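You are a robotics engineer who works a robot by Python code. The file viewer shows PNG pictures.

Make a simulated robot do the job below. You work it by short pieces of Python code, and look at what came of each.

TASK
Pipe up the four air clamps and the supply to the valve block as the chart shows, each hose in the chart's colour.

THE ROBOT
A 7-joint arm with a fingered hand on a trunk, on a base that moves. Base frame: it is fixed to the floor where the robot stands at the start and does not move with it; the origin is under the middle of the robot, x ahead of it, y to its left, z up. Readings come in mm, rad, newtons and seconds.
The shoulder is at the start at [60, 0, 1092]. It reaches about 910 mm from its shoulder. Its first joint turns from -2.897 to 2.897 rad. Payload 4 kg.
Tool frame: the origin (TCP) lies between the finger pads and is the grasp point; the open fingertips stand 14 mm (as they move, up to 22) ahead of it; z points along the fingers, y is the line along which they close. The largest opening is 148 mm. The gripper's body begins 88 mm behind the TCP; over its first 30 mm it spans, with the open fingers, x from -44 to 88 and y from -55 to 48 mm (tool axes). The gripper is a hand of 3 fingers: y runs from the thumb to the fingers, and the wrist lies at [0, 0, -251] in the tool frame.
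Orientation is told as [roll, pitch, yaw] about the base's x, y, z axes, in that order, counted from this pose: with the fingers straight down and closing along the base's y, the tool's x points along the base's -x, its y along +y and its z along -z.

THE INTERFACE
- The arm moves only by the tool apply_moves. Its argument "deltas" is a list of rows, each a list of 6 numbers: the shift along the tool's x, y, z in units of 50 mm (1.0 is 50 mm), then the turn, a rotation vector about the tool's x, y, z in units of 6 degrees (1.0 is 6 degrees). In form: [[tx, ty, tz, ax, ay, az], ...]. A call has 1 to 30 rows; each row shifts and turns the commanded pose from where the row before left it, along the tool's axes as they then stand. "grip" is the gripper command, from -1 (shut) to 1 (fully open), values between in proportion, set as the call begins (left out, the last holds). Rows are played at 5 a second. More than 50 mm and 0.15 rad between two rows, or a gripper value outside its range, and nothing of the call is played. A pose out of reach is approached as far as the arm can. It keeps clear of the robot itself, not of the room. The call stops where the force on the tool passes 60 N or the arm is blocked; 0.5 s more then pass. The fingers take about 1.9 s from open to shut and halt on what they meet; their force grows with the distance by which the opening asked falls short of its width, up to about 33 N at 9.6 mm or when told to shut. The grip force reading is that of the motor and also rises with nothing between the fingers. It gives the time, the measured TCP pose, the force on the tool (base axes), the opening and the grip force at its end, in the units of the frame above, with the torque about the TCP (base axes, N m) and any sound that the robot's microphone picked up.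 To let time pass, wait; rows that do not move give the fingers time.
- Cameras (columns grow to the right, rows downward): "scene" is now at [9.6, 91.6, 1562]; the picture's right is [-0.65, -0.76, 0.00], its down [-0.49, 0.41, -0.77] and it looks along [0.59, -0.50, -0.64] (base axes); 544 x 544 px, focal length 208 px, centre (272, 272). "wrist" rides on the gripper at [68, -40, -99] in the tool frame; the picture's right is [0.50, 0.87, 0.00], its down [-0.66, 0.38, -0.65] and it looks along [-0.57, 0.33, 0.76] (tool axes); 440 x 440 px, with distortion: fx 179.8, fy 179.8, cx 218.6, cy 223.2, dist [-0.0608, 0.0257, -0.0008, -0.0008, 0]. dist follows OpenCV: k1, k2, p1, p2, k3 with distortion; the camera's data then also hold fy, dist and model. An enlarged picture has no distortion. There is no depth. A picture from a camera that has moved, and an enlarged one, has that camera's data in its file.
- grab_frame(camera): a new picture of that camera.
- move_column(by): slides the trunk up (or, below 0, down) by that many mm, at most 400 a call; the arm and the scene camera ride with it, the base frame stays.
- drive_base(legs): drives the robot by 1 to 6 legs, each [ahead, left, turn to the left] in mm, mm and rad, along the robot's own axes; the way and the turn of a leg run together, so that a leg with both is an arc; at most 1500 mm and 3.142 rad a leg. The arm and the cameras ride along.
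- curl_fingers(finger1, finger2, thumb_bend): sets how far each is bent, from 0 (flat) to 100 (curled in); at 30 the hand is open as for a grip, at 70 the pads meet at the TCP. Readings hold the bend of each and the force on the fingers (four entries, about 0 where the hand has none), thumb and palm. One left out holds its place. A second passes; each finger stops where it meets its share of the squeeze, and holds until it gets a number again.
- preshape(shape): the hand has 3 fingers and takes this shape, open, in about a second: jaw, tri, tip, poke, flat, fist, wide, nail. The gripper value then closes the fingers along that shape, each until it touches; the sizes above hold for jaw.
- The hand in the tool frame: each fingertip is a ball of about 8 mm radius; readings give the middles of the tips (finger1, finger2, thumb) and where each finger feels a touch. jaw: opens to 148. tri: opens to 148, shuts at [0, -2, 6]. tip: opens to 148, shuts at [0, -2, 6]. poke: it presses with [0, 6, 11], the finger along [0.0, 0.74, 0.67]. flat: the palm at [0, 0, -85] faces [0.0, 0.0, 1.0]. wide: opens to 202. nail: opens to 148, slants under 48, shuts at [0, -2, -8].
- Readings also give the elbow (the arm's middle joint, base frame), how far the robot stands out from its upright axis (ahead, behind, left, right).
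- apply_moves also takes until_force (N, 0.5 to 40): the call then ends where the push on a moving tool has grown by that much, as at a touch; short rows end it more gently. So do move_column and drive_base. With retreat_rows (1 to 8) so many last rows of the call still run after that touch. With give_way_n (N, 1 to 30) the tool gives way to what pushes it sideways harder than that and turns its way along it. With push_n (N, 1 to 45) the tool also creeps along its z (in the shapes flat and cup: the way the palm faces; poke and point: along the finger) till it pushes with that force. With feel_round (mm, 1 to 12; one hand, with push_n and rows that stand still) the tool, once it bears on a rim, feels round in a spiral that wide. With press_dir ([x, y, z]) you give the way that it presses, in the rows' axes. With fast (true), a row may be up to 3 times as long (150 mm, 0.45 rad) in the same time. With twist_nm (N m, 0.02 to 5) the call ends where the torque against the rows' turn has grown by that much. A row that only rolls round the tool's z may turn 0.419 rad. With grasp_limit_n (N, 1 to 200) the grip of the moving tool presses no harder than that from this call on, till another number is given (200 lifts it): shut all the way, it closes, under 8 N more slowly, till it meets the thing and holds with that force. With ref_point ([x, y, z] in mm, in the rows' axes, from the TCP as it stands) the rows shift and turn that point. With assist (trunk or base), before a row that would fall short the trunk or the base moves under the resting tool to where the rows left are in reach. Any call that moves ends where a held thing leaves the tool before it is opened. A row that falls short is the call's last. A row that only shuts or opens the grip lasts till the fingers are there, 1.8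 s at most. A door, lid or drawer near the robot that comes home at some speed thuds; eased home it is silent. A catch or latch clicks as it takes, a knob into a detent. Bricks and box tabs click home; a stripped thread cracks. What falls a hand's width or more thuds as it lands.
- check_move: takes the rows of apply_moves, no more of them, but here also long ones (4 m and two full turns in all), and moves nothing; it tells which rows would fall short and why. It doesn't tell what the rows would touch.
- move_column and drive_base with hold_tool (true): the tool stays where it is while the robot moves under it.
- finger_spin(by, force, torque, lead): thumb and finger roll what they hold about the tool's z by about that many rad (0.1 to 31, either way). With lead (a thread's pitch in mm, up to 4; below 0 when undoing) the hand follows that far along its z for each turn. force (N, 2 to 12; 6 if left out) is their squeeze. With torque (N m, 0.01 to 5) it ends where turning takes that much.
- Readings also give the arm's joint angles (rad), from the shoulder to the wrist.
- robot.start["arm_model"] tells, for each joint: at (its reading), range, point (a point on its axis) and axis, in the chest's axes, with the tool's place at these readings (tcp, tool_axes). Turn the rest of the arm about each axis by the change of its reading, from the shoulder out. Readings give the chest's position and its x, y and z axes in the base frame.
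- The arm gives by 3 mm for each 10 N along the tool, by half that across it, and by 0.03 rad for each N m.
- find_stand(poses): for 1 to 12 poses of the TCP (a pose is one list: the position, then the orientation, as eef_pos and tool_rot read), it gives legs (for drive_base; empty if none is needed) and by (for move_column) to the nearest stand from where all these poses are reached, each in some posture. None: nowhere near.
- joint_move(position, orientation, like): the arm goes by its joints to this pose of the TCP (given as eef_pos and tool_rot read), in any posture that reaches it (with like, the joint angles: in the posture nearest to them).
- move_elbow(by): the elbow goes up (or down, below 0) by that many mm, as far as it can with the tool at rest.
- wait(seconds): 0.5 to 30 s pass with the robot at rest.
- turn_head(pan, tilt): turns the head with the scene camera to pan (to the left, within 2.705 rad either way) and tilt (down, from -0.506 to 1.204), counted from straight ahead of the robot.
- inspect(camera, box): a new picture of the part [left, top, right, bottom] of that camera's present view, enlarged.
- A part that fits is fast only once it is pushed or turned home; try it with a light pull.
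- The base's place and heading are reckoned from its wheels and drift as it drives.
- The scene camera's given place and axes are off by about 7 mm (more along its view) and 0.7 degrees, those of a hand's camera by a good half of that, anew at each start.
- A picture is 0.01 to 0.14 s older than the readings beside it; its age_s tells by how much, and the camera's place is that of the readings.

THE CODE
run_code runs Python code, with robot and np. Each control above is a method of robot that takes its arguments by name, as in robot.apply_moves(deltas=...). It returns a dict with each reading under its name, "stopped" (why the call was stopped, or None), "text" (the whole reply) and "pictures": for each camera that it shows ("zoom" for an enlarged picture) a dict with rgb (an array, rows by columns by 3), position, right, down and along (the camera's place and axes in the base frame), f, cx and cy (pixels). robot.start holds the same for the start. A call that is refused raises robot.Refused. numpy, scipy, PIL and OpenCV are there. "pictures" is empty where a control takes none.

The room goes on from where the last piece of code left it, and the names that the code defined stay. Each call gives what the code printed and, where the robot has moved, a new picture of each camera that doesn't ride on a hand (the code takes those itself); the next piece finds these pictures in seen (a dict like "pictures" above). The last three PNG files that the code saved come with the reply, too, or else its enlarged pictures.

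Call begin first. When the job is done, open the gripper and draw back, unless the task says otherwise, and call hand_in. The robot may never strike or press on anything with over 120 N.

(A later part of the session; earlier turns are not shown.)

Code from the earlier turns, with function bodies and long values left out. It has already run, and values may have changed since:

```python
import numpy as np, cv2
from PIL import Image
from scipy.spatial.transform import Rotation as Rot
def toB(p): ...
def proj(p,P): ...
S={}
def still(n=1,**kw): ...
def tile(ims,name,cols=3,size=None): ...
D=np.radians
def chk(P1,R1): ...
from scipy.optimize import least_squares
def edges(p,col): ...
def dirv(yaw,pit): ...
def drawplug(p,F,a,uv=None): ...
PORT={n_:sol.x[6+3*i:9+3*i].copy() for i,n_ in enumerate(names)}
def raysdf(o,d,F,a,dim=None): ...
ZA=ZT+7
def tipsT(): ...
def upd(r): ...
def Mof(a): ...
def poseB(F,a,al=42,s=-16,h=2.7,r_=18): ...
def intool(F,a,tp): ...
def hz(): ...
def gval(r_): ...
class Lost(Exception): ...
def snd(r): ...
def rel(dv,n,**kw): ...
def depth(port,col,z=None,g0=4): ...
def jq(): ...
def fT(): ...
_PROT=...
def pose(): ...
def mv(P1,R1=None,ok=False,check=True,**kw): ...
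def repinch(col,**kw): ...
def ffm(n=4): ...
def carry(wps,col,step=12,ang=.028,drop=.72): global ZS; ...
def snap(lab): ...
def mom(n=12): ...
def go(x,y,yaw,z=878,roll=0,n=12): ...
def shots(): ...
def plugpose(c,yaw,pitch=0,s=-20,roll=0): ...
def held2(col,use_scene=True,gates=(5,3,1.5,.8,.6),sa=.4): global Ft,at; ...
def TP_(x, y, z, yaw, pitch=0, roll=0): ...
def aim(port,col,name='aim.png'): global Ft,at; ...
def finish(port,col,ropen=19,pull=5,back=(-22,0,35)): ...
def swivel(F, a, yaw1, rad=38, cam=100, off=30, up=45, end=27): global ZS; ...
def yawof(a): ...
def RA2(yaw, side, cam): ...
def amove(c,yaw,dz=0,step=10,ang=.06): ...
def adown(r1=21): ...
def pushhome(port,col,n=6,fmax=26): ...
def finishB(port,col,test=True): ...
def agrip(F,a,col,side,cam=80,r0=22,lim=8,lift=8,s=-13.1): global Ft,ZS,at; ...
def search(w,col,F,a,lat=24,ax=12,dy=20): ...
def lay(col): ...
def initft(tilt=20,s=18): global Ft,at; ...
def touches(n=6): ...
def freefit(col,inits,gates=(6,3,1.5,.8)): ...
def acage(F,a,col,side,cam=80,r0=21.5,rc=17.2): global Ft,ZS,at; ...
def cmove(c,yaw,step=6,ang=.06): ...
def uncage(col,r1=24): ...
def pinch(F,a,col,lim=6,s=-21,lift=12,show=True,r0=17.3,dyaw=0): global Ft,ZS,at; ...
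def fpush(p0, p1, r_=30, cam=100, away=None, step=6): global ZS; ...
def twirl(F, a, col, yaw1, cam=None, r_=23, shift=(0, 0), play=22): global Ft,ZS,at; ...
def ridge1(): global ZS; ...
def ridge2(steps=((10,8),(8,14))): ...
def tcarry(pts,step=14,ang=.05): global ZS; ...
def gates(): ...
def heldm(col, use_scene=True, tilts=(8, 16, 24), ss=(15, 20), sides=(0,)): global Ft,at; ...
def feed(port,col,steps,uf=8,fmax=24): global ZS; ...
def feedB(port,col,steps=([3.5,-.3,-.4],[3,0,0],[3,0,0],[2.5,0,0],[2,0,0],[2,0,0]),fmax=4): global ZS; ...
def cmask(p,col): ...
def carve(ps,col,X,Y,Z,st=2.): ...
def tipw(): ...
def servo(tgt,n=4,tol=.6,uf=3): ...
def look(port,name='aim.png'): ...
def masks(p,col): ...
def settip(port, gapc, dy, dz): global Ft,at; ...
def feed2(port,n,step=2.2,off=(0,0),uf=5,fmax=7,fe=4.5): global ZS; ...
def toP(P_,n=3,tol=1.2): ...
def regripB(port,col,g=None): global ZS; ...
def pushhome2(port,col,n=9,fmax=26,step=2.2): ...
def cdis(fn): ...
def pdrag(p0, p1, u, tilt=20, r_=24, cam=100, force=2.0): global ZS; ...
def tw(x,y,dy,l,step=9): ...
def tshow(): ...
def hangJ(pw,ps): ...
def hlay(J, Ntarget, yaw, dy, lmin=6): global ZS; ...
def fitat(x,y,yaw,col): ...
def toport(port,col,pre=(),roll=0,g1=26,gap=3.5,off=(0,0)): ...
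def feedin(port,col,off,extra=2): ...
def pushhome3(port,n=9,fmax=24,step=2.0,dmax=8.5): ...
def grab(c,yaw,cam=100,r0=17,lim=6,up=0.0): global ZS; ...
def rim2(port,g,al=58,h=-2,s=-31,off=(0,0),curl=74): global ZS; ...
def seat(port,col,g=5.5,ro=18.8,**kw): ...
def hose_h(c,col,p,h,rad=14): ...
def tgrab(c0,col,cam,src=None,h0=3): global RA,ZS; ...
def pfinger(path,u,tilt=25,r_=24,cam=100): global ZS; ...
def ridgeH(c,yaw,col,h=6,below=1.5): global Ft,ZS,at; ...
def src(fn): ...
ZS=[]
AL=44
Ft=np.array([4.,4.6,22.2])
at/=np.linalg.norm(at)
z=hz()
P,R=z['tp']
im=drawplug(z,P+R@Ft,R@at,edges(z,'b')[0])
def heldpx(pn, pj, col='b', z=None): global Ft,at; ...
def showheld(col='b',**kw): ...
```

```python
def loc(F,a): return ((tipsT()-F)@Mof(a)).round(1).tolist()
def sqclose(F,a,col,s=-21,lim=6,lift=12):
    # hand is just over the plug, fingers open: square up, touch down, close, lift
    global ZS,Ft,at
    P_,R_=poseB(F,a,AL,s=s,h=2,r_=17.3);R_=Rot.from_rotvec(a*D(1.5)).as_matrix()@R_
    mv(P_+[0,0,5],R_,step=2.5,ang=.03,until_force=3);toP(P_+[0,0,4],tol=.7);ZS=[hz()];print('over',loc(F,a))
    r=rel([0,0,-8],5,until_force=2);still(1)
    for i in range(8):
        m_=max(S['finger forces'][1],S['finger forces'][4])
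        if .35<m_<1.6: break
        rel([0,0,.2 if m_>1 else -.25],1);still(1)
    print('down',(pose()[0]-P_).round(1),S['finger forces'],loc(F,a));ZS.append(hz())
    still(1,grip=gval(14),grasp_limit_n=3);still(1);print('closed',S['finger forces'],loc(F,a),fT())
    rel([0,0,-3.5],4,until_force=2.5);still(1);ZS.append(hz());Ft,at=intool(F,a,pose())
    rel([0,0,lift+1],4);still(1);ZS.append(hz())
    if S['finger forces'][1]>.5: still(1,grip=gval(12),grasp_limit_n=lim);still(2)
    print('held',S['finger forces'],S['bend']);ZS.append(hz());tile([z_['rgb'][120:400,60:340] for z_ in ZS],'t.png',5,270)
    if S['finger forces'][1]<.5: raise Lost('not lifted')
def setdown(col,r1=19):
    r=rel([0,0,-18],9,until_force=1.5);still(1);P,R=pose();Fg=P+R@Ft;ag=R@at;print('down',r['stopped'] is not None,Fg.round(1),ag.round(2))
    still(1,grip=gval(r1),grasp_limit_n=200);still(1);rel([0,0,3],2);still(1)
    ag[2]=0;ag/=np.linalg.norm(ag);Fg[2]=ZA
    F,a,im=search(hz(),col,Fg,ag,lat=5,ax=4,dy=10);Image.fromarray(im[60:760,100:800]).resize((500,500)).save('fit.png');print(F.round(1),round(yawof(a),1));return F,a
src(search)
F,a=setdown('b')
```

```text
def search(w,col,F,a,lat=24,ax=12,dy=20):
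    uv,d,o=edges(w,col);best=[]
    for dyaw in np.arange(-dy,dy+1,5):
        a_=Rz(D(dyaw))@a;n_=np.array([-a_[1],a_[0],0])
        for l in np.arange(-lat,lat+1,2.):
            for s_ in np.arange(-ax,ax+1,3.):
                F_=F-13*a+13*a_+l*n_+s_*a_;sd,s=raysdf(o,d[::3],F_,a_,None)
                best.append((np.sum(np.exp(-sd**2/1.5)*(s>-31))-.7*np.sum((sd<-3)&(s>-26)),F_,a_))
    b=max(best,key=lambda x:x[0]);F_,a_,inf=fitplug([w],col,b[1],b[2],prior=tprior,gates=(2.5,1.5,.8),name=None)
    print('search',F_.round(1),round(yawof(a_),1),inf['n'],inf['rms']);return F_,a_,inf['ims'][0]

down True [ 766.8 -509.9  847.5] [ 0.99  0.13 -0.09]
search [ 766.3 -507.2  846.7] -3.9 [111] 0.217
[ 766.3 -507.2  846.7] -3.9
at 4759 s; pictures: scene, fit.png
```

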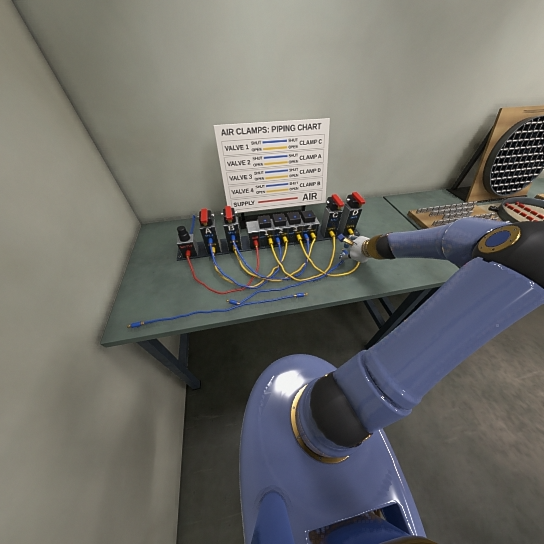

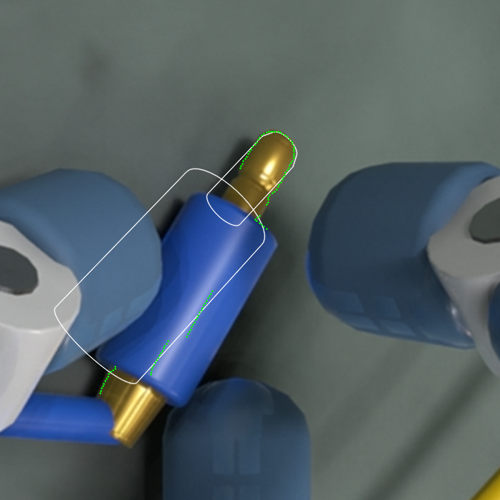

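```python
z=hz();m,fg=masks(z,'b');im=np.asarray(z['rgb']).astype(np.uint8).copy();o=im.copy();o[m>0]=(255,255,255);o[fg>0]=(255,0,0)
Image.fromarray(np.hstack([im,o])).save('o.png');print(im.shape)
for p in [(200,240),(222,235),(228,238),(234,240),(240,243),(250,246),(195,255),(190,260),(100,230),(330,200),(200,340)]: print(p,im[p[1],p[0]])
```

```text
(440, 440, 3)
(200, 240) [ 65 104 194]
(222, 235) [ 53  86 160]
(228, 238) [37 43 39]
(234, 240) [45 50 47]
(240, 243) [54 61 56]
(250, 246) [65 72 67]
(195, 255) [ 64 103 192]
(190, 260) [ 68 104 192]
(100, 230) [171 172 171]
(330, 200) [46 66 83]
(200, 340) [49 71 94]
at 4759 s; pictures: o.png
```

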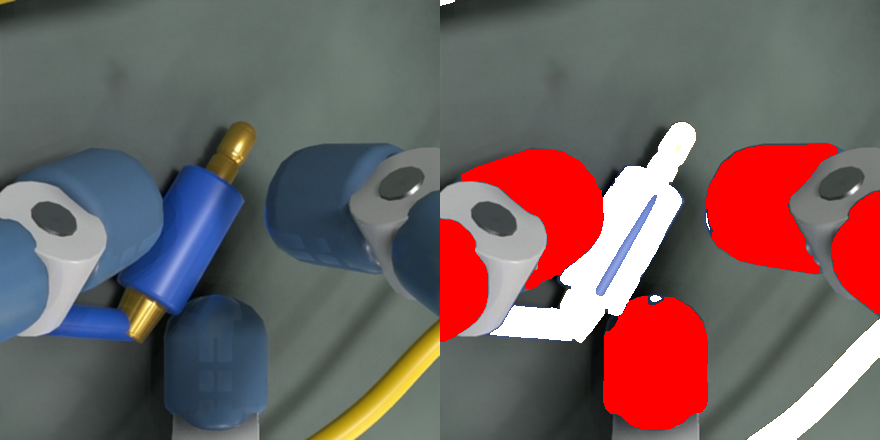

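```python
_masks0=masks
def masks(p,col):
    m,fing=_masks0(p,col)
    if col=='b':
        im=cv2.GaussianBlur(np.asarray(p['rgb']).astype(np.float32),(0,0),0.8);R_,G_,B_=im[...,0],im[...,1],im[...,2]
        hl=(B_>150)&((B_-G_)>35)&((G_-R_)<.62*(B_-G_));m=(m|hl).astype(np.uint8);fing=(fing&~hl).astype(np.uint8)
    n,lab,st_,_=cv2.connectedComponentsWithStats((1-m).astype(np.uint8),connectivity=4)
    for i in range(1,n):
        if st_[i,4]<1500: m[lab==i]=1
    return m,fing
F,a,im=search(z,'b',F,dirv(D(8),0),lat=6,ax=3,dy=10);Image.fromarray(im[60:760,100:800]).resize((500,500)).save('fit.png');print(loc(F,a),yawof(pose()[1]@np.array([0.622,0.36,0.695])))
```

```text
search [ 766.3 -509.6  846.6] 10.1 [208] 0.164
RESTORED ['masks']
[[-2.0, -2.9, 25.3], [-25.3, -13.7, 6.2], [-18.0, 18.3, 7.3]] -3.346783000091436
at 4759 s; pictures: fit.png
```

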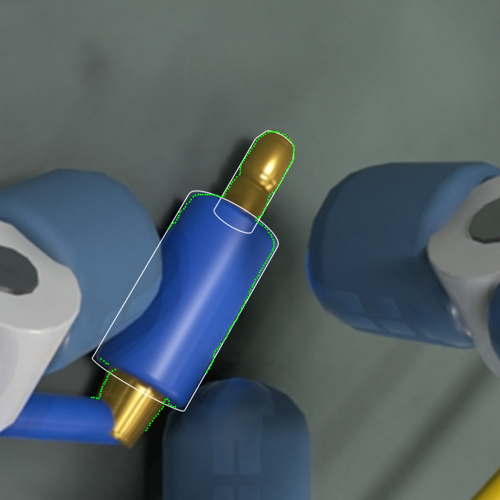

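```python
def masks(p,col):
    m,fing=_masks0(p,col)
    if col=='b':
        im=cv2.GaussianBlur(np.asarray(p['rgb']).astype(np.float32),(0,0),0.8);R_,G_,B_=im[...,0],im[...,1],im[...,2]
        hl=(B_>150)&((B_-G_)>35)&((G_-R_)<.62*(B_-G_));m=(m|hl).astype(np.uint8);fing=(fing&~hl).astype(np.uint8)
    n,lab,st_,_=cv2.connectedComponentsWithStats((1-m).astype(np.uint8),connectivity=4)
    for i in range(1,n):
        if st_[i,4]<1500: m[lab==i]=1
    return m,fing
_PROT['masks']=masks
P_,R_=poseB(F,a,AL,s=-21,h=2,r_=17.3);print(chk(P_+[0,0,5],R_))
sqclose(F,a,'b')
showheld('b',gates=(3,1.5,.8,.6),sa=.15)
```

```text
every row is in reach
over [[-1.7, -0.9, 23.6], [-22.6, -16.0, 4.6], [-22.3, 16.0, 5.7]]
down [ 0.2 -0.1  1.5] [0.0, 0.2, 0.0, 0.0, 0.9, 0.0] [[-0.8, -0.4, 21.5], [-22.2, -15.3, 2.0], [-21.1, 16.6, 4.0]]
closed [0.0, 2.6, 0.0, 0.0, 2.7, 0.0] [[-9.1, 0.3, 17.8], [-18.5, -13.0, 5.3], [-21.0, 13.3, 4.8]] [-0.2  1.   1. ]
held [0.0, 2.7, 0.0, 0.0, 2.6, 0.0] [70.0, 68.0, 66.0]
contacts s [-22.5 -21.2] Ft [ 6.5  1.3 23.9] axis [0.992 0.091 0.088] tilt to z 42.4 [68] 0.13
F [ 767.3 -508.1  857.4] yaw 15.5 pitch -3.7 [[-13.7, -1.0, 14.5], [-21.7, -12.3, 3.4], [-21.6, 13.1, 2.0]] [0.0, 2.7, 0.0, 0.0, 2.6, 0.0]
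at 4771 s; pictures: scene, t.png, o.png
```

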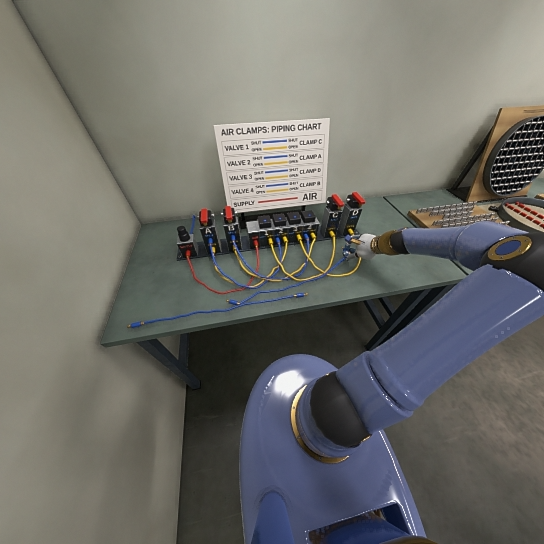

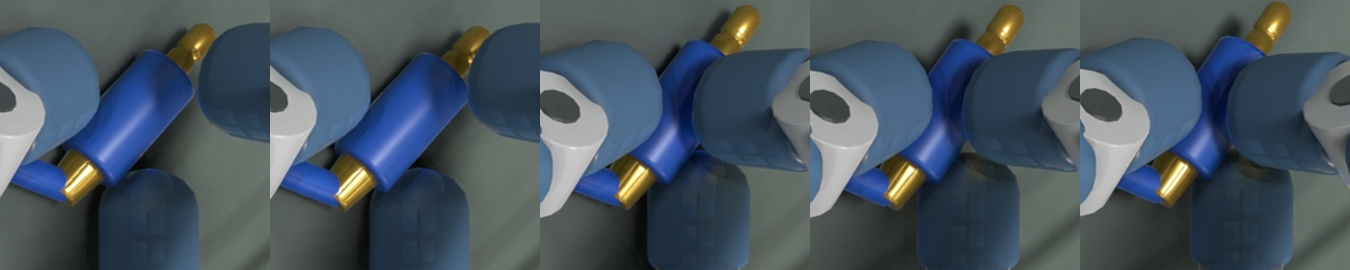

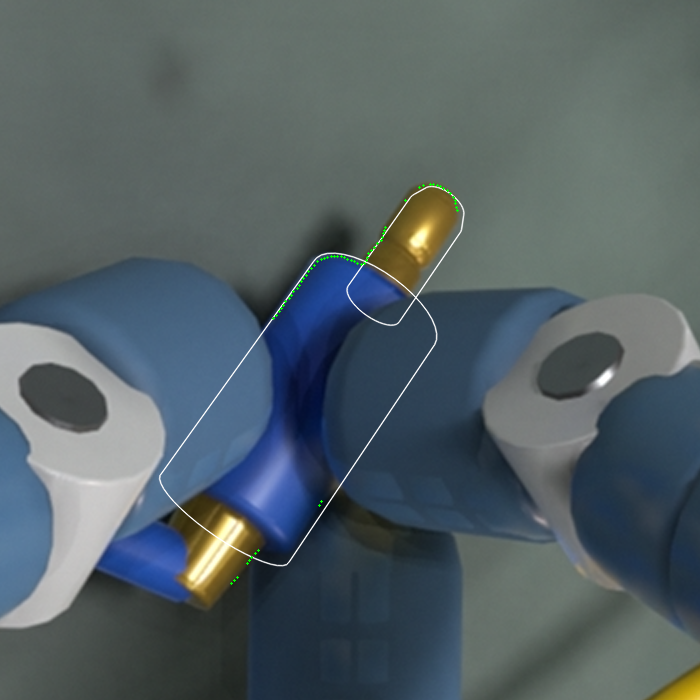

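```python
for i in range(2):
    still(2);print(S['finger forces'],S['bend'],S['grasp_force'],S['opening'] if 'opening' in S else '')
print(S['text'][:900]);print(gval(12),gval(14),gval(11));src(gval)
```

```text
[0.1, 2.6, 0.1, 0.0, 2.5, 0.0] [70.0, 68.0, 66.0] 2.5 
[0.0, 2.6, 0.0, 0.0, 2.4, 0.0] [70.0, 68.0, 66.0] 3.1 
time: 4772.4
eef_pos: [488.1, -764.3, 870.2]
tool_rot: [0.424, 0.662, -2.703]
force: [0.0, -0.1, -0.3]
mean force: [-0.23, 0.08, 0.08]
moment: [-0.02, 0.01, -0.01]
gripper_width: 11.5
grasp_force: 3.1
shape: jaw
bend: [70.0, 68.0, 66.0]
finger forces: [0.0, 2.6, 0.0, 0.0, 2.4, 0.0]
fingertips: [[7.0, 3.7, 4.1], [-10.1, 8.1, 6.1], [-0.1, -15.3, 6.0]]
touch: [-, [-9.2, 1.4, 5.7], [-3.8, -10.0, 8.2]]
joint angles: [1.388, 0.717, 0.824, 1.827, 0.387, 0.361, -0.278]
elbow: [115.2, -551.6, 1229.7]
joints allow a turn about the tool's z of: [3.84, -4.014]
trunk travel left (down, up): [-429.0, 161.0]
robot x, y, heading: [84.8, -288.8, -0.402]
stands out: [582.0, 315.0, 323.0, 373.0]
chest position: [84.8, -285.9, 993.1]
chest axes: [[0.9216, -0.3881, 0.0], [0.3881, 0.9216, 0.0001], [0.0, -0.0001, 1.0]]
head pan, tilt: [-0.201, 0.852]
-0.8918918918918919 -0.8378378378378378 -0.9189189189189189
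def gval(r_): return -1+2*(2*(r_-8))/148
at 4772 s; pictures: scene
```

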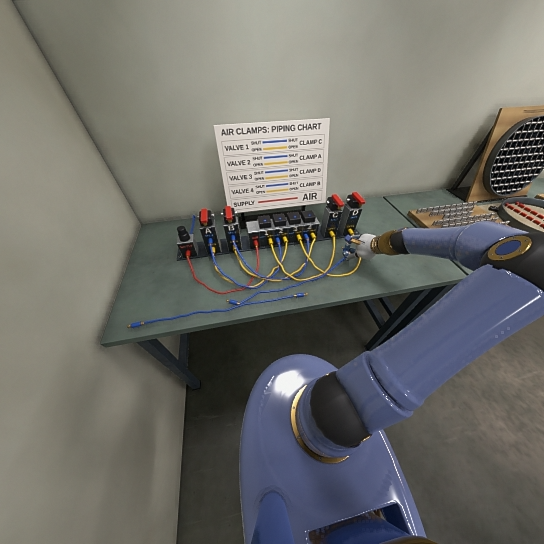

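```python
still(1,grip=gval(10.3),grasp_limit_n=6)
for i in range(3):
    still(2);print(S['finger forces'],S['bend'],S['grasp_force'],S['gripper_width'])
showheld('b',gates=(2,1.5,.8,.6),sa=.15)
```

```text
[0.0, 2.6, 0.0, 0.1, 2.4, 0.0] [70.0, 68.0, 66.0] 2.6 11.5
[0.1, 2.6, 0.1, 0.1, 2.5, 0.1] [70.0, 68.0, 66.0] 2.8 11.5
[0.0, 2.7, 0.0, 0.0, 2.5, 0.0] [70.0, 68.0, 66.0] 3.3 11.5
contacts s [-22.6 -21.9] Ft [ 5.8  1.6 25.3] axis [0.991 0.103 0.085] tilt to z 42.2 [103] 0.15
F [ 768.1 -508.5  856. ] yaw 16.2 pitch -3.9 [[-14.4, -0.3, 15.8], [-22.6, -11.5, 4.7], [-22.1, 13.9, 3.3]] [0.0, 2.7, 0.0, 0.0, 2.5, 0.0]
at 4774 s; pictures: scene, o.png
```

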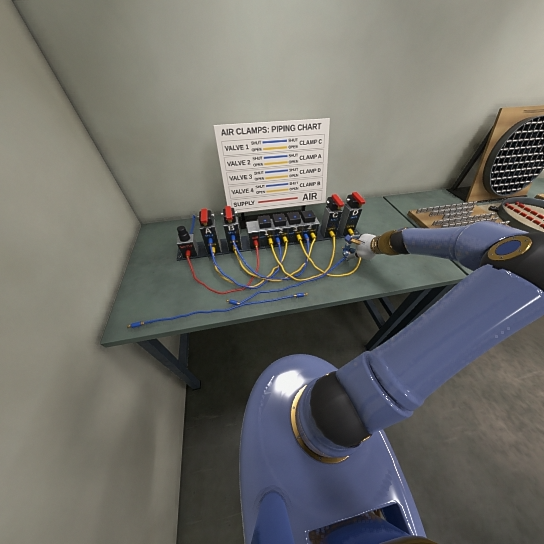

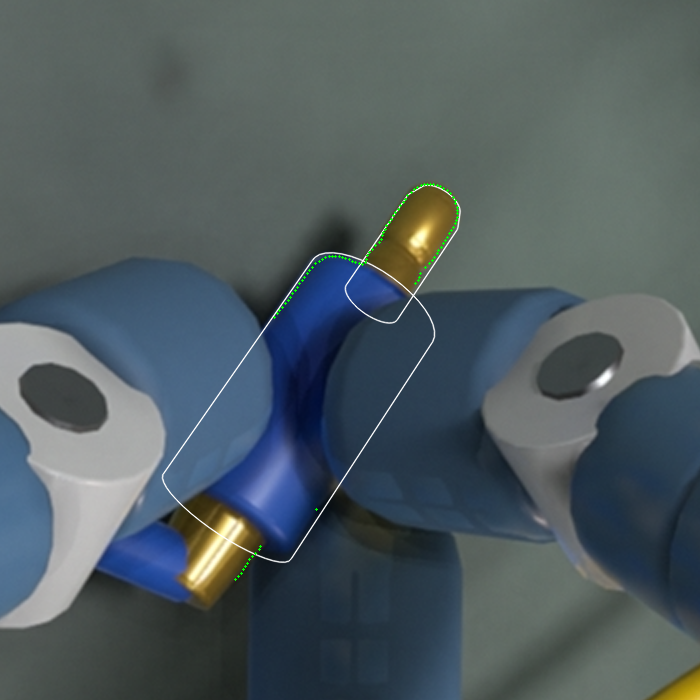

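```python
def sqclose(F,a,col,s=-21,lim=6,lift=12):
    # hand is just over the plug, fingers open: square up, touch down, close in stages, lift
    global ZS,Ft,at
    P_,R_=poseB(F,a,AL,s=s,h=2,r_=17.3);R_=Rot.from_rotvec(a*D(2.5)).as_matrix()@R_
    mv(P_+[0,0,5],R_,step=2.5,ang=.03,until_force=3);toP(P_+[0,0,4],tol=.7);still(1,grip=gval(17.3));print('over',loc(F,a))
    r=rel([0,0,-8],5,until_force=2);still(1)
    print('down',(pose()[0]-P_).round(1),S['finger forces'],loc(F,a),fT());ZS=[hz()]
    still(1,grip=gval(15.6),grasp_limit_n=3);still(1);rel([0,0,-2],3,until_force=1.5);still(1);print('half',S['finger forces'],loc(F,a),fT());ZS.append(hz())
    still(1,grip=gval(14),grasp_limit_n=3);still(1);print('closed',S['finger forces'],loc(F,a),fT())
    rel([0,0,-3],4,until_force=2.5);still(1);print('pressed',S['finger forces'],loc(F,a),fT());ZS.append(hz());Ft,at=intool(F,a,pose())
    rel([0,0,lift+2],5);still(1);ZS.append(hz());print('up',S['finger forces'],S['bend'])
    if S['finger forces'][1]>.5: still(1,grip=gval(12),grasp_limit_n=lim);still(2)
    print('held',S['finger forces'],S['bend']);ZS.append(hz());tile([z_['rgb'][120:400,60:340] for z_ in ZS],'t.png',5,270)
    if S['finger forces'][1]<.5: raise Lost('not lifted')
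F,a=setdown('b')
if abs(yawof(a)-15)<12:
    sqclose(F,a,'b');showheld('b',gates=(3,1.5,.8,.6),sa=.15)
```

```text
down True [ 768.8 -508.3  843.8] [ 0.96  0.28 -0.07]
search [ 767.4 -509.9  846.6] 14.0 [192] 0.215
[ 767.4 -509.9  846.6] 14.0
over [[-6.1, -1.8, 22.6], [-20.8, -13.5, 8.9], [-20.3, 12.3, 8.7]]
down [0.5 0.  0.2] [0.0, 0.6, 0.0, 0.0, 1.1, 0.1] [[-2.6, 0.1, 19.8], [-20.1, -14.3, 2.1], [-20.1, 15.1, 2.5]] [0.3 0.  2.6]
half [0.1, 1.3, 0.2, 0.0, 1.6, 0.1] [[-6.0, -1.0, 17.2], [-19.6, -14.2, 2.1], [-20.3, 13.3, 2.3]] [-0.2 -0.7  1.2]
closed [0.0, 2.4, 0.0, 0.1, 2.4, 0.0] [[-6.9, -3.0, 14.6], [-18.6, -14.7, 2.0], [-19.7, 10.4, 3.7]] [-1.6 -0.3  0.5]
pressed [0.0, 2.6, 0.1, 0.0, 2.9, 0.1] [[-6.9, -1.8, 14.9], [-19.8, -15.0, 1.6], [-19.4, 9.9, 2.9]] [ 0.1 -0.1  1.8]
up [0.1, 2.2, 0.1, 0.1, 2.2, 0.0] [69.0, 66.0, 67.0]
held [0.4, 4.0, 0.1, 0.0, 4.1, 0.1] [72.0, 67.0, 67.0]
contacts s [ -9.1 -18.7 -20.6] Ft [ 3.6  3.4 22.8] axis [ 0.998 -0.005  0.057] tilt to z 40.2 [85] 0.154
F [ 768.6 -510.3  859.6] yaw 13.7 pitch -5.4 [[-13.4, 0.2, 14.3], [-19.4, -12.6, 3.0], [-19.7, 12.1, 2.8]] [0.4, 4.0, 0.1, 0.0, 4.1, 0.1]
at 4795 s; pictures: scene, fit.png, t.png, o.png
```

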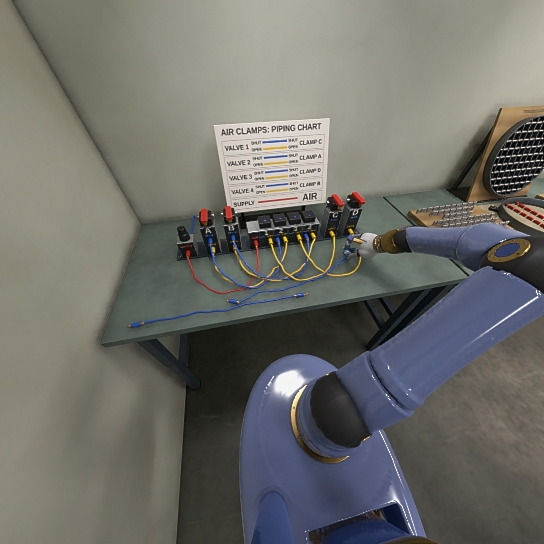

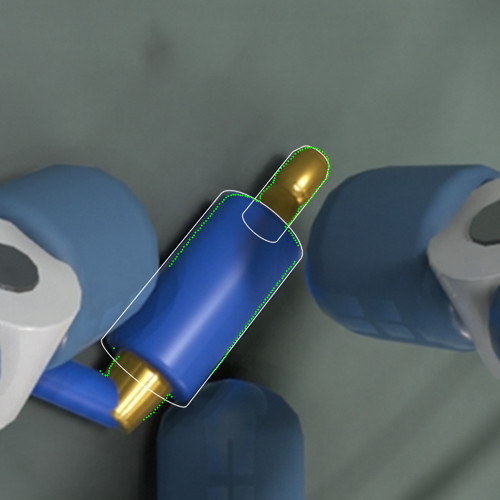

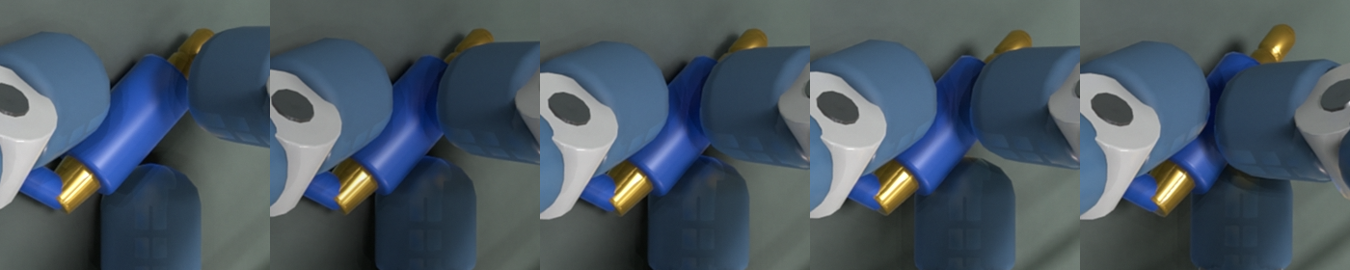

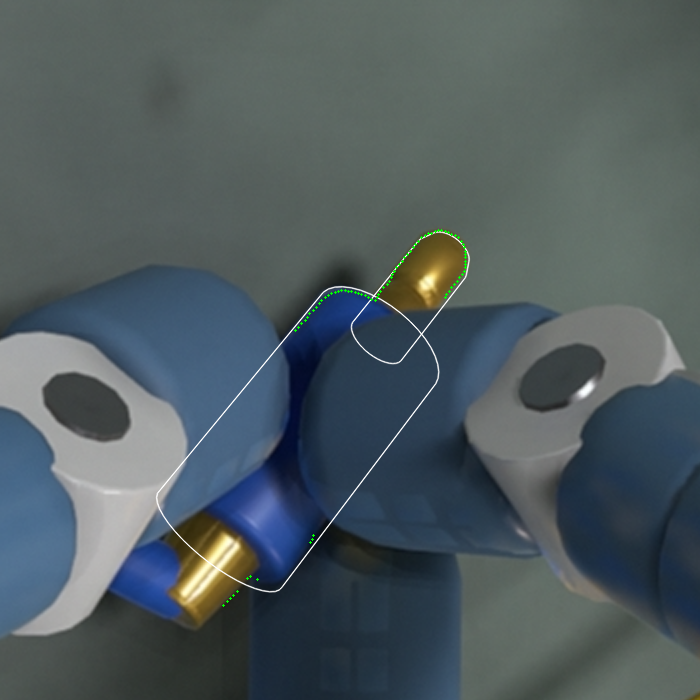

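```python
print(ffm(4),S['joint angles'])
carry([plugpose((752,-511,875),10),plugpose((756,-508,893),6)],'b',step=5,ang=.025,drop=.8)
print(ffm(4));showheld('b',gates=(2,1.5,.8,.6),sa=.15)
```

```text
4.05 [1.386, 0.749, 0.822, 1.772, 0.368, 0.443, -0.305]
[ 750. -510.  887.] 3.4 0.0 [71.0, 66.0, 67.0] [1.504, 0.768, 0.962, 1.88, 0.428, 0.279, -0.386]
[ 755. -509.  903.] 4.1 0.1 [72.0, 67.0, 67.0] [1.497, 0.707, 0.976, 1.913, 0.473, 0.218, -0.328]
4.06
contacts s [-20.3 -20. ] Ft [ 3.5  3.4 23. ] axis [0.994 0.002 0.109] tilt to z 43.3 [91] 0.148
F [ 775.8 -507.5  891.6] yaw 6.3 pitch 3.1 [[-14.2, 1.6, 14.8], [-19.3, -11.9, 4.5], [-19.6, 12.3, 3.6]] [0.0, 4.1, 0.0, 0.0, 4.0, 0.0]
at 4802 s; pictures: scene, t.png, o.png
```

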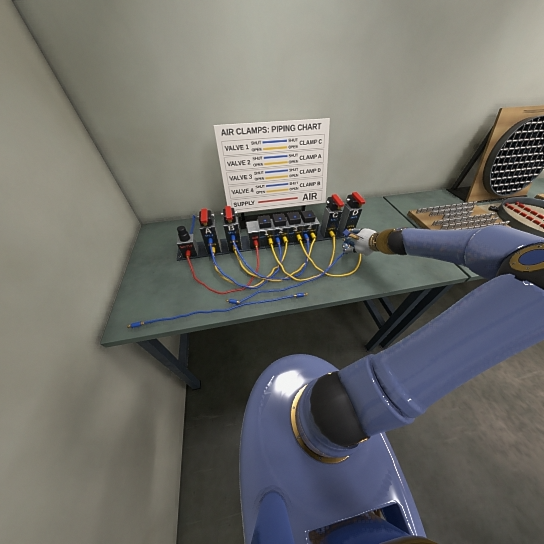

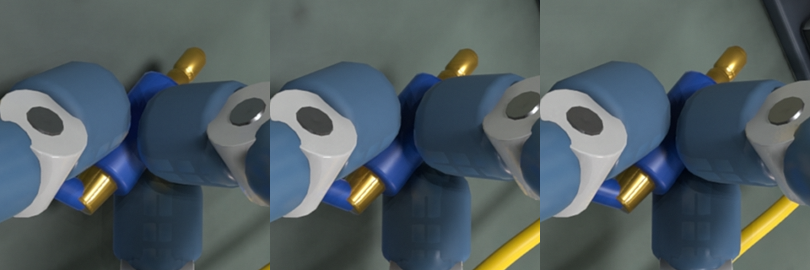

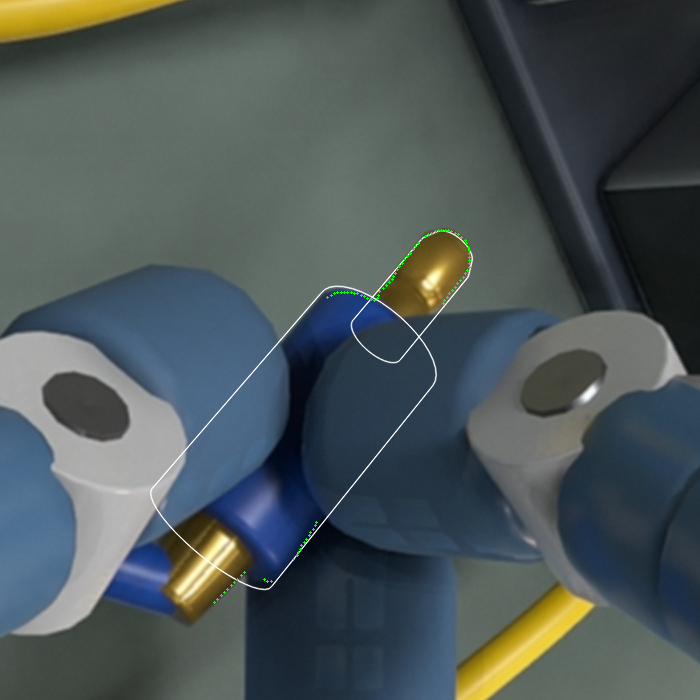

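```python
off=toport('CS','b',[plugpose((765,-502,912),3),plugpose((785,-490,923),1)],roll=0)
print(S['joint angles'])
```

```text
[ 765. -501.  924.] 4.0 0.0 [72.0, 67.0, 67.0] [1.368, 0.572, 0.86, 1.892, 0.503, 0.251, -0.187]
[ 785. -487.  936.] 4.0 0.1 [72.0, 67.0, 67.0] [1.251, 0.527, 0.787, 1.868, 0.513, 0.236, -0.093]
[ 814. -482.  935.] 3.95 0.0 [71.0, 67.0, 68.0] [1.084, 0.536, 0.653, 1.787, 0.482, 0.246, 0.005]
contacts s [-19.8 -20.5] Ft [ 3.8  3.  22.9] axis [0.994 0.014 0.108] tilt to z 43.2 [64] 0.086
tip-port [-11.   -0.2   0. ] axis [ 1.     0.011 -0.007] ring (array([ 0. , -0.6, -0.1]), 0.92)
tip-port [-2.6 -1.3  0.2] [-0.5 -0.   0.3] [0.0, 3.6, 0.0, 0.0, 3.5, 0.0]
off [-0.3 -0.1] axis [ 1.     0.013 -0.008]
[1.051, 0.548, 0.627, 1.758, 0.471, 0.253, 0.023]
at 4809 s; pictures: scene, t.png, o.png, aim.png
```

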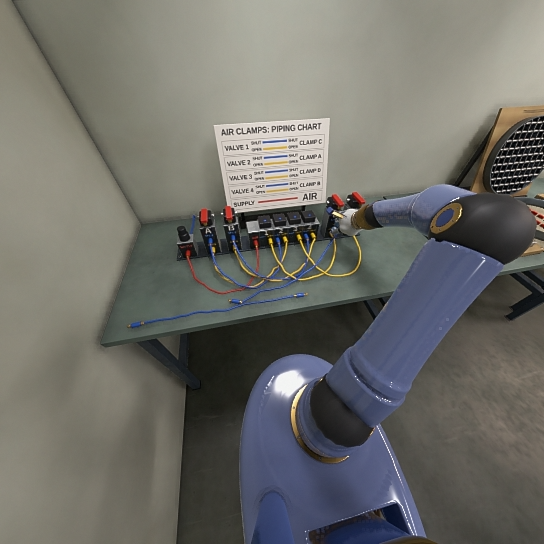

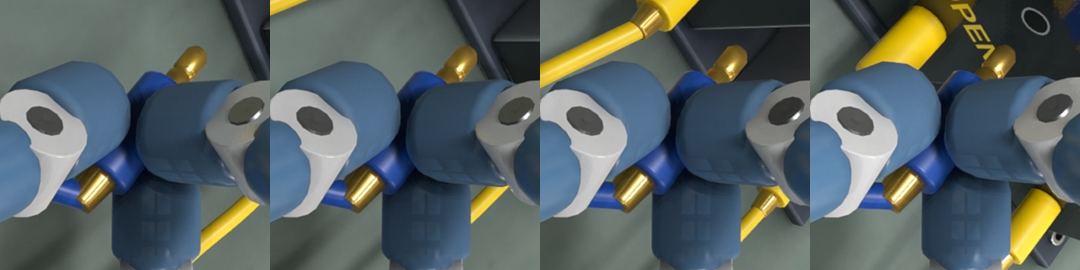

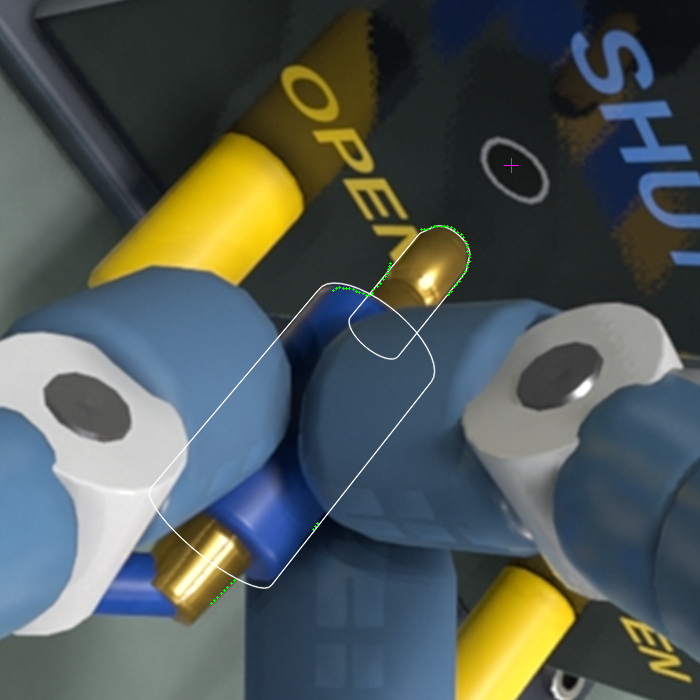

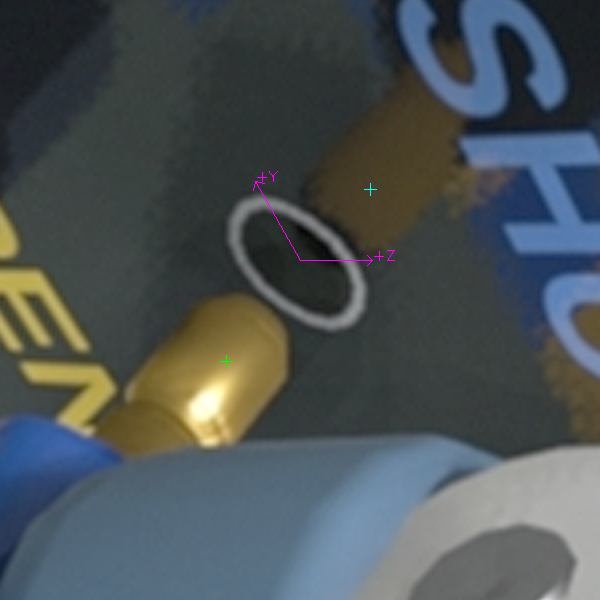

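```python
feedin('CS','b',(-0.6,0.3))
```

```text
[-2.6 -1.2 -0.5] [-0.1  0.4  0.4] [0.1 3.7 3.4] [17.9, 24.3, 18.0] False []
[ 0.1  1.1 -0.4] [-0.6  0.2 -0.3] [0.1 3.6 3.4] [17.9, 24.3, 18.0] False []
[ 1.9  0.1 -0.3] [-0.3  0.4  0.6] [0.1 3.5 3.6] [17.9, 24.3, 18.0] False []
[ 3.6 -0.1  1.2] [-1.7  0.4  0.1] [1.6 4.9 5.2] [17.6, 23.4, 16.1] False []
[ 4.6 -0.7  0.4] [-4.   0.9  1.2] [2.  5.1 5.4] [16.0, 23.4, 15.1] False []
[ 7.5 -1.6  1. ] [-4.1  1.5  0.8] [1.9 4.8 6. ] [16.0, 23.4, 15.1] False []
[ 8.8 -2.6  0.2] [-4.6  0.7 -0.7] [1.6, 4.1, 0.0, 0.0, 4.9, 0.0]
tip-port [ 8.8 -2.6  0.2] [-4.6  0.7 -0.7] [1.6, 4.1, 0.0, 0.0, 4.9, 0.0]
gap 6.8 off [-0.9  0.4] axis [ 1.     0.01  -0.002] [49] 0.121
at 4817 s; pictures: scene, t.png, aim.png
```

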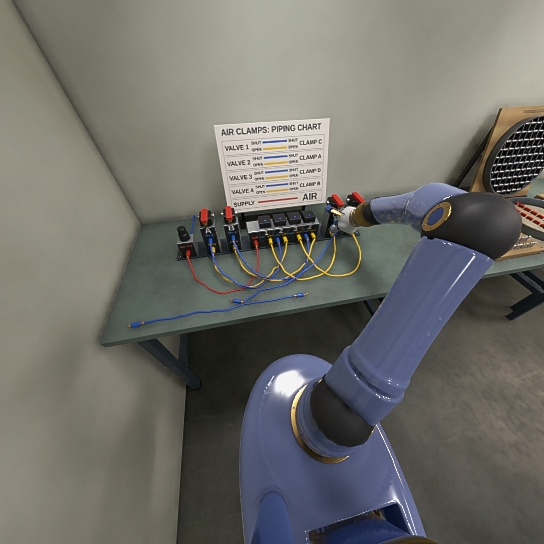

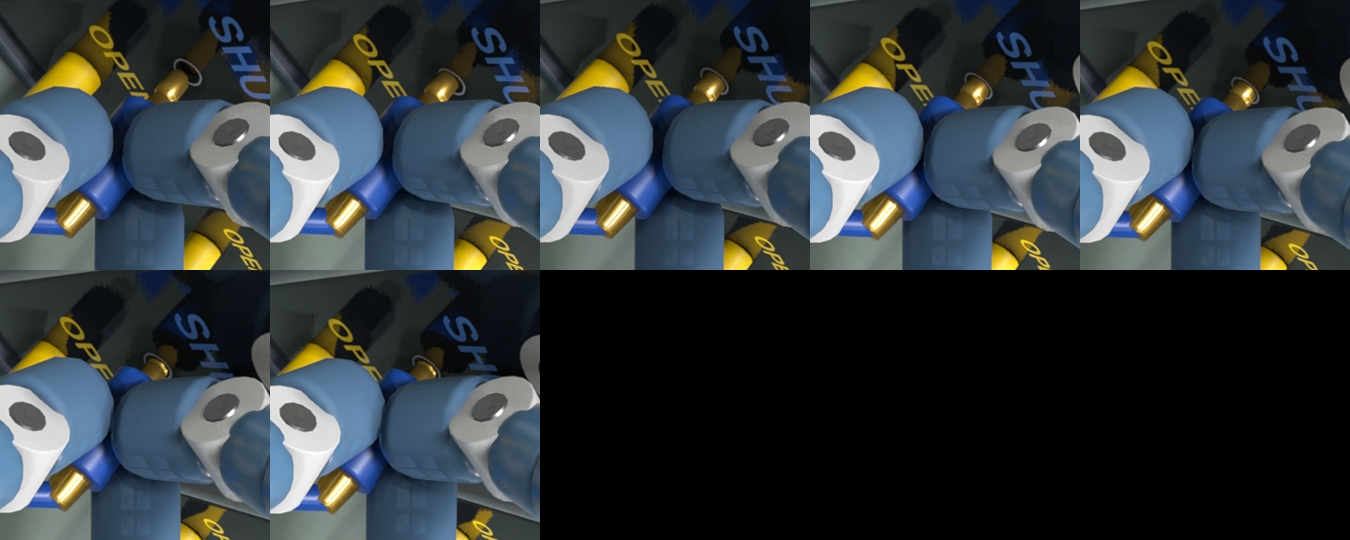

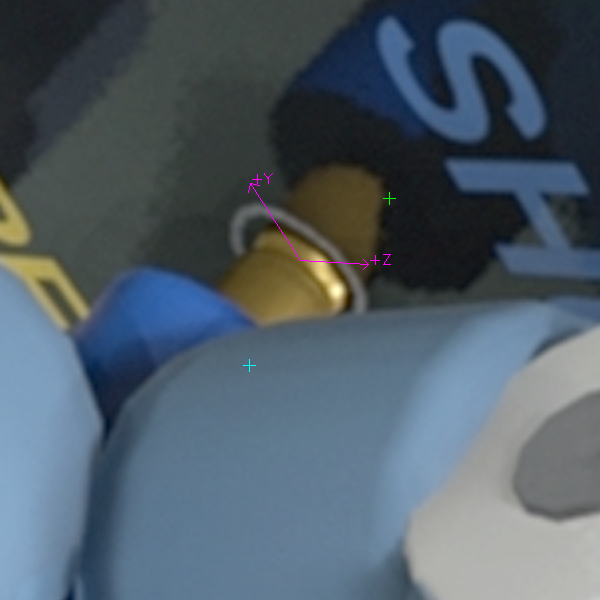

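```python
rel([1.4,1.3,0],3,until_force=2.5);still(2);print((tipw()-PORT['CS']).round(1),fT(),S['finger forces'])
look('CS');F_,a_,im=depth('CS','b',None,6.5);g=PORT['CS'][0]-F_[0]
```

```text
[ 8.9 -2.4 -0.2] [-3.3  0.1 -0.2] [1.2, 5.2, 0.1, 0.0, 5.5, 0.0]
tip-port [ 8.9 -2.4 -0.2] [-3.3  0.1 -0.2] [1.2, 5.2, 0.1, 0.0, 5.5, 0.0]
gap 5.1 off [-1.   0.7] axis [1.    0.007 0.009] [57] 0.159
at 4819 s; pictures: scene, aim.png
```

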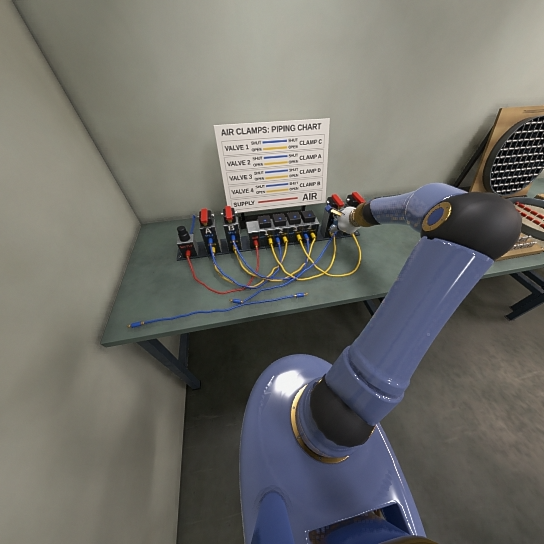

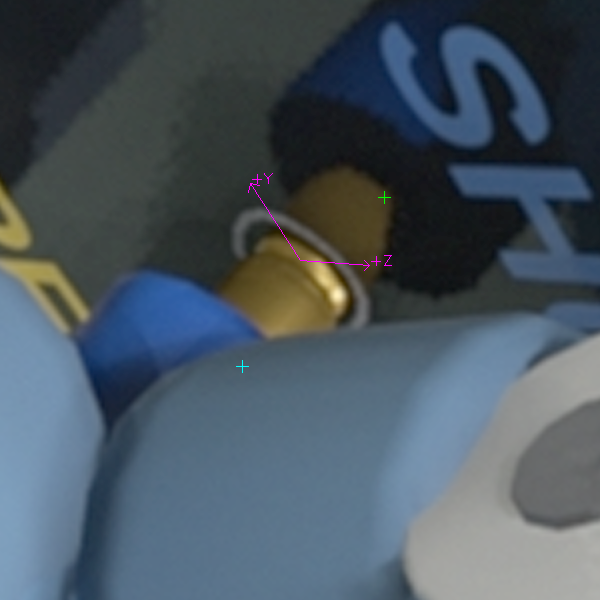

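```python
r=seat('CS','b',5.6,off=(-0.5,0.3))
print(r)
```

```text
to rim [ 1.7 -0.2  0. ] [ 0.1  0.3 -0.6] [0.0, 0.1, 0.1, 0.0, 0.0, 0.1] False
[0.1, 11.5, 0.0, 0.1, 13.9, 0.0] [64.0, 67.0, 70.0] [[-22.0, 1.4, 17.7], [-32.4, -12.4, 0.1], [-34.3, 5.1, 1.1]] [-6.1  4.8 -0.2]
[-0.1  0.2 -0.3] [-5.9  1.6  0. ] [0.0, 12.2, 0.0, 0.0, 13.3, 0.0] []
[1.5 0.6 1.8] [-11.2   1.    0.5] [0.1, 13.3, 0.1, 0.0, 14.0, 0.1] []
[2.  0.6 2.3] [-16.2   1.   -0.1] [0.1, 14.5, 0.1, 0.0, 16.0, 0.1] []
[2.6 2.2 0.9] [-19.2   1.5   0.5] [0.0, 15.8, 0.0, 0.0, 17.0, 0.0] []
[2.8 0.8 2.7] [-24.1   1.3  -1. ] [0.1, 17.0, 0.0, 0.0, 20.1, 0.1] []
snap False
False
at 4834 s; pictures: scene, t.png
```

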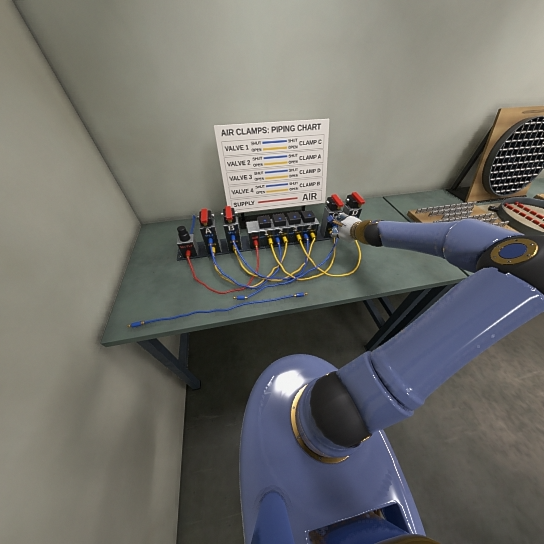

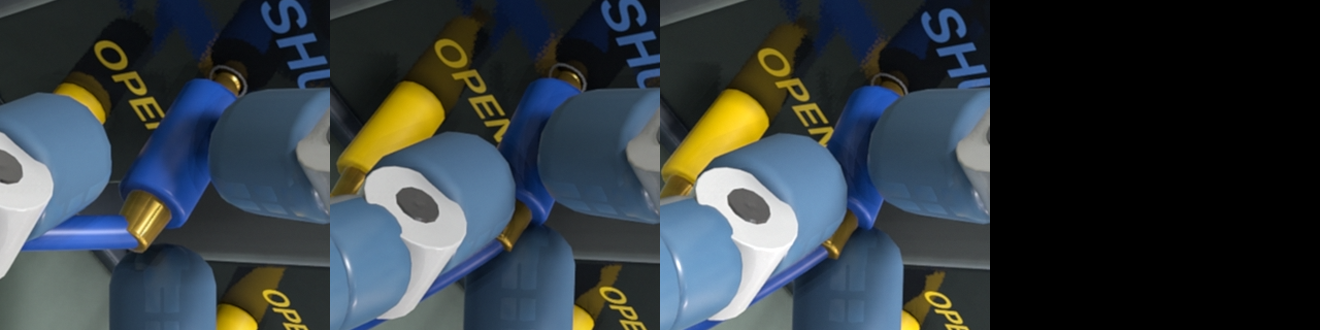

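```python
F_,a_,im=depth('CS','b',None,4);Image.fromarray(im[60:760,100:800]).save('o.png');still(2);print(fT(),S['finger forces'],snd(S))
ok=pushhome3('CS',n=4,fmax=29,step=1.2,dmax=5);print(ok)
```

```text
gap -3.1 off [-0.5  0.2] axis [ 0.992  0.1   -0.076] [72] 0.158
[-23.3   0.7   0.1] [0.1, 17.0, 0.0, 0.1, 20.2, 0.1] []
[1.2 0.3 0.4] [-25.6   1.5  -0.8] [0.0, 17.4, 0.0, 0.0, 20.7, 0.1] []
[1.4 0.6 0.1] [-27.3   1.1  -0.4] [0.0, 18.7, 0.0, 0.1, 21.7, 0.0] []
[1.6 0.3 0. ] [-29.5   3.2  -0.3] [0.0, 18.6, 0.0, 0.0, 23.9, 0.1] []
False
at 4837 s; pictures: scene, o.png, t.png
```

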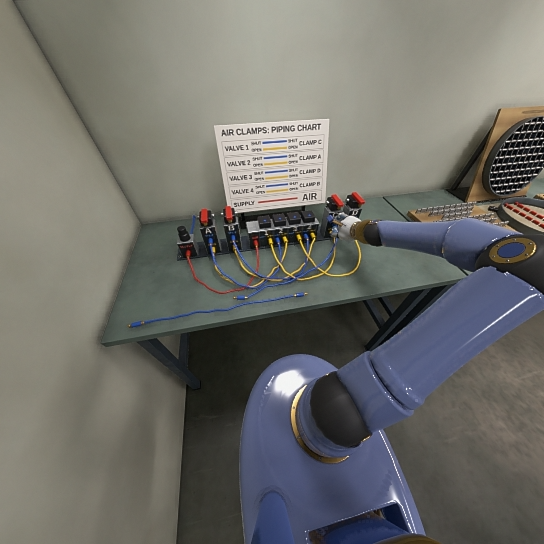

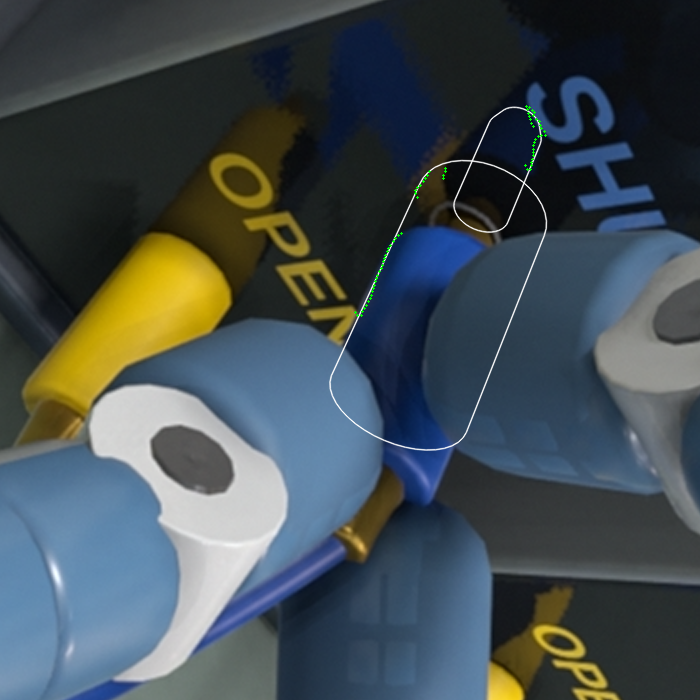

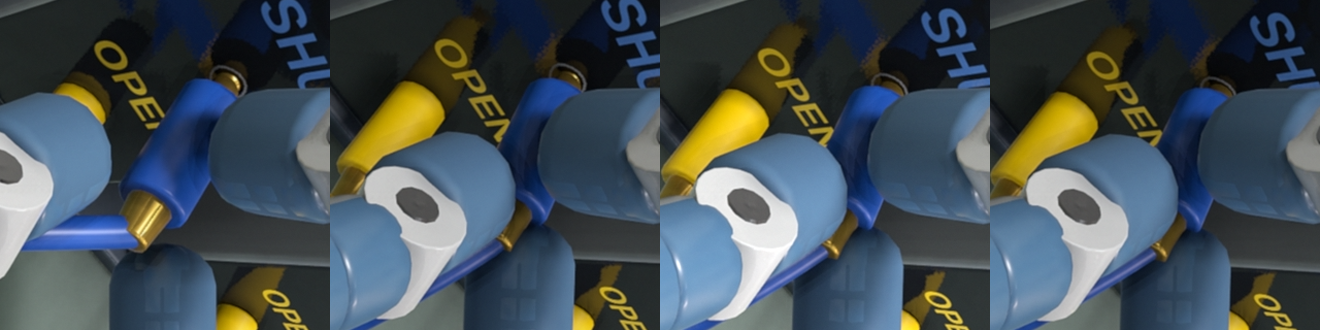

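```python
print(((tipsT()-PORT['CS'])).round(1).tolist(),S['bend'])
for i in range(3):
    rel([-2.2,0,0],2);still(1);print(fT(),S['finger forces'],(tipsT()-PORT['CS']).round(1).tolist(),snd(S))
    if fT()[0]>-7: break
upd(robot.curl_fingers(finger1=62,finger2=63,thumb_bend=63));still(1);print(fT(),S['finger forces'],(tipsT()-PORT['CS']).round(1).tolist())
F_,a_,im=depth('CS','b',None,5.5);Image.fromarray(im[60:760,100:800]).save('o.png')
```

```text
[[-23.1, 1.8, 20.6], [-35.2, -12.4, 1.9], [-35.4, 5.6, 4.1]] [64.0, 67.0, 70.0]
[-23.9   2.2   0.7] [0.0, 17.8, 0.0, 0.0, 21.2, 0.0] [[-23.3, 2.0, 20.5], [-35.3, -12.2, 1.8], [-35.6, 5.8, 4.0]] []
[-19.7  -0.8   0.6] [0.0, 17.6, 0.0, 0.0, 17.9, 0.0] [[-24.1, 3.5, 20.5], [-36.1, -10.7, 1.7], [-36.3, 7.3, 3.9]] []
[-13.8  -0.4  -0.2] [0.0, 17.1, 0.0, 0.0, 15.6, 0.0] [[-25.2, 3.7, 18.7], [-37.2, -10.6, -0.1], [-37.2, 7.6, 2.3]] []
[-0.1 -0.5 -0.1] [0.0, 0.0, 0.1, 0.0, 0.0, 0.0] [[-17.7, 4.6, 22.4], [-35.5, -14.5, -6.1], [-36.0, 21.8, -6.3]]
gap 3.9 off [-1.6 -0.7] axis [1.    0.028 0.013] [143] 0.142
at 4841 s; pictures: scene, o.png
```

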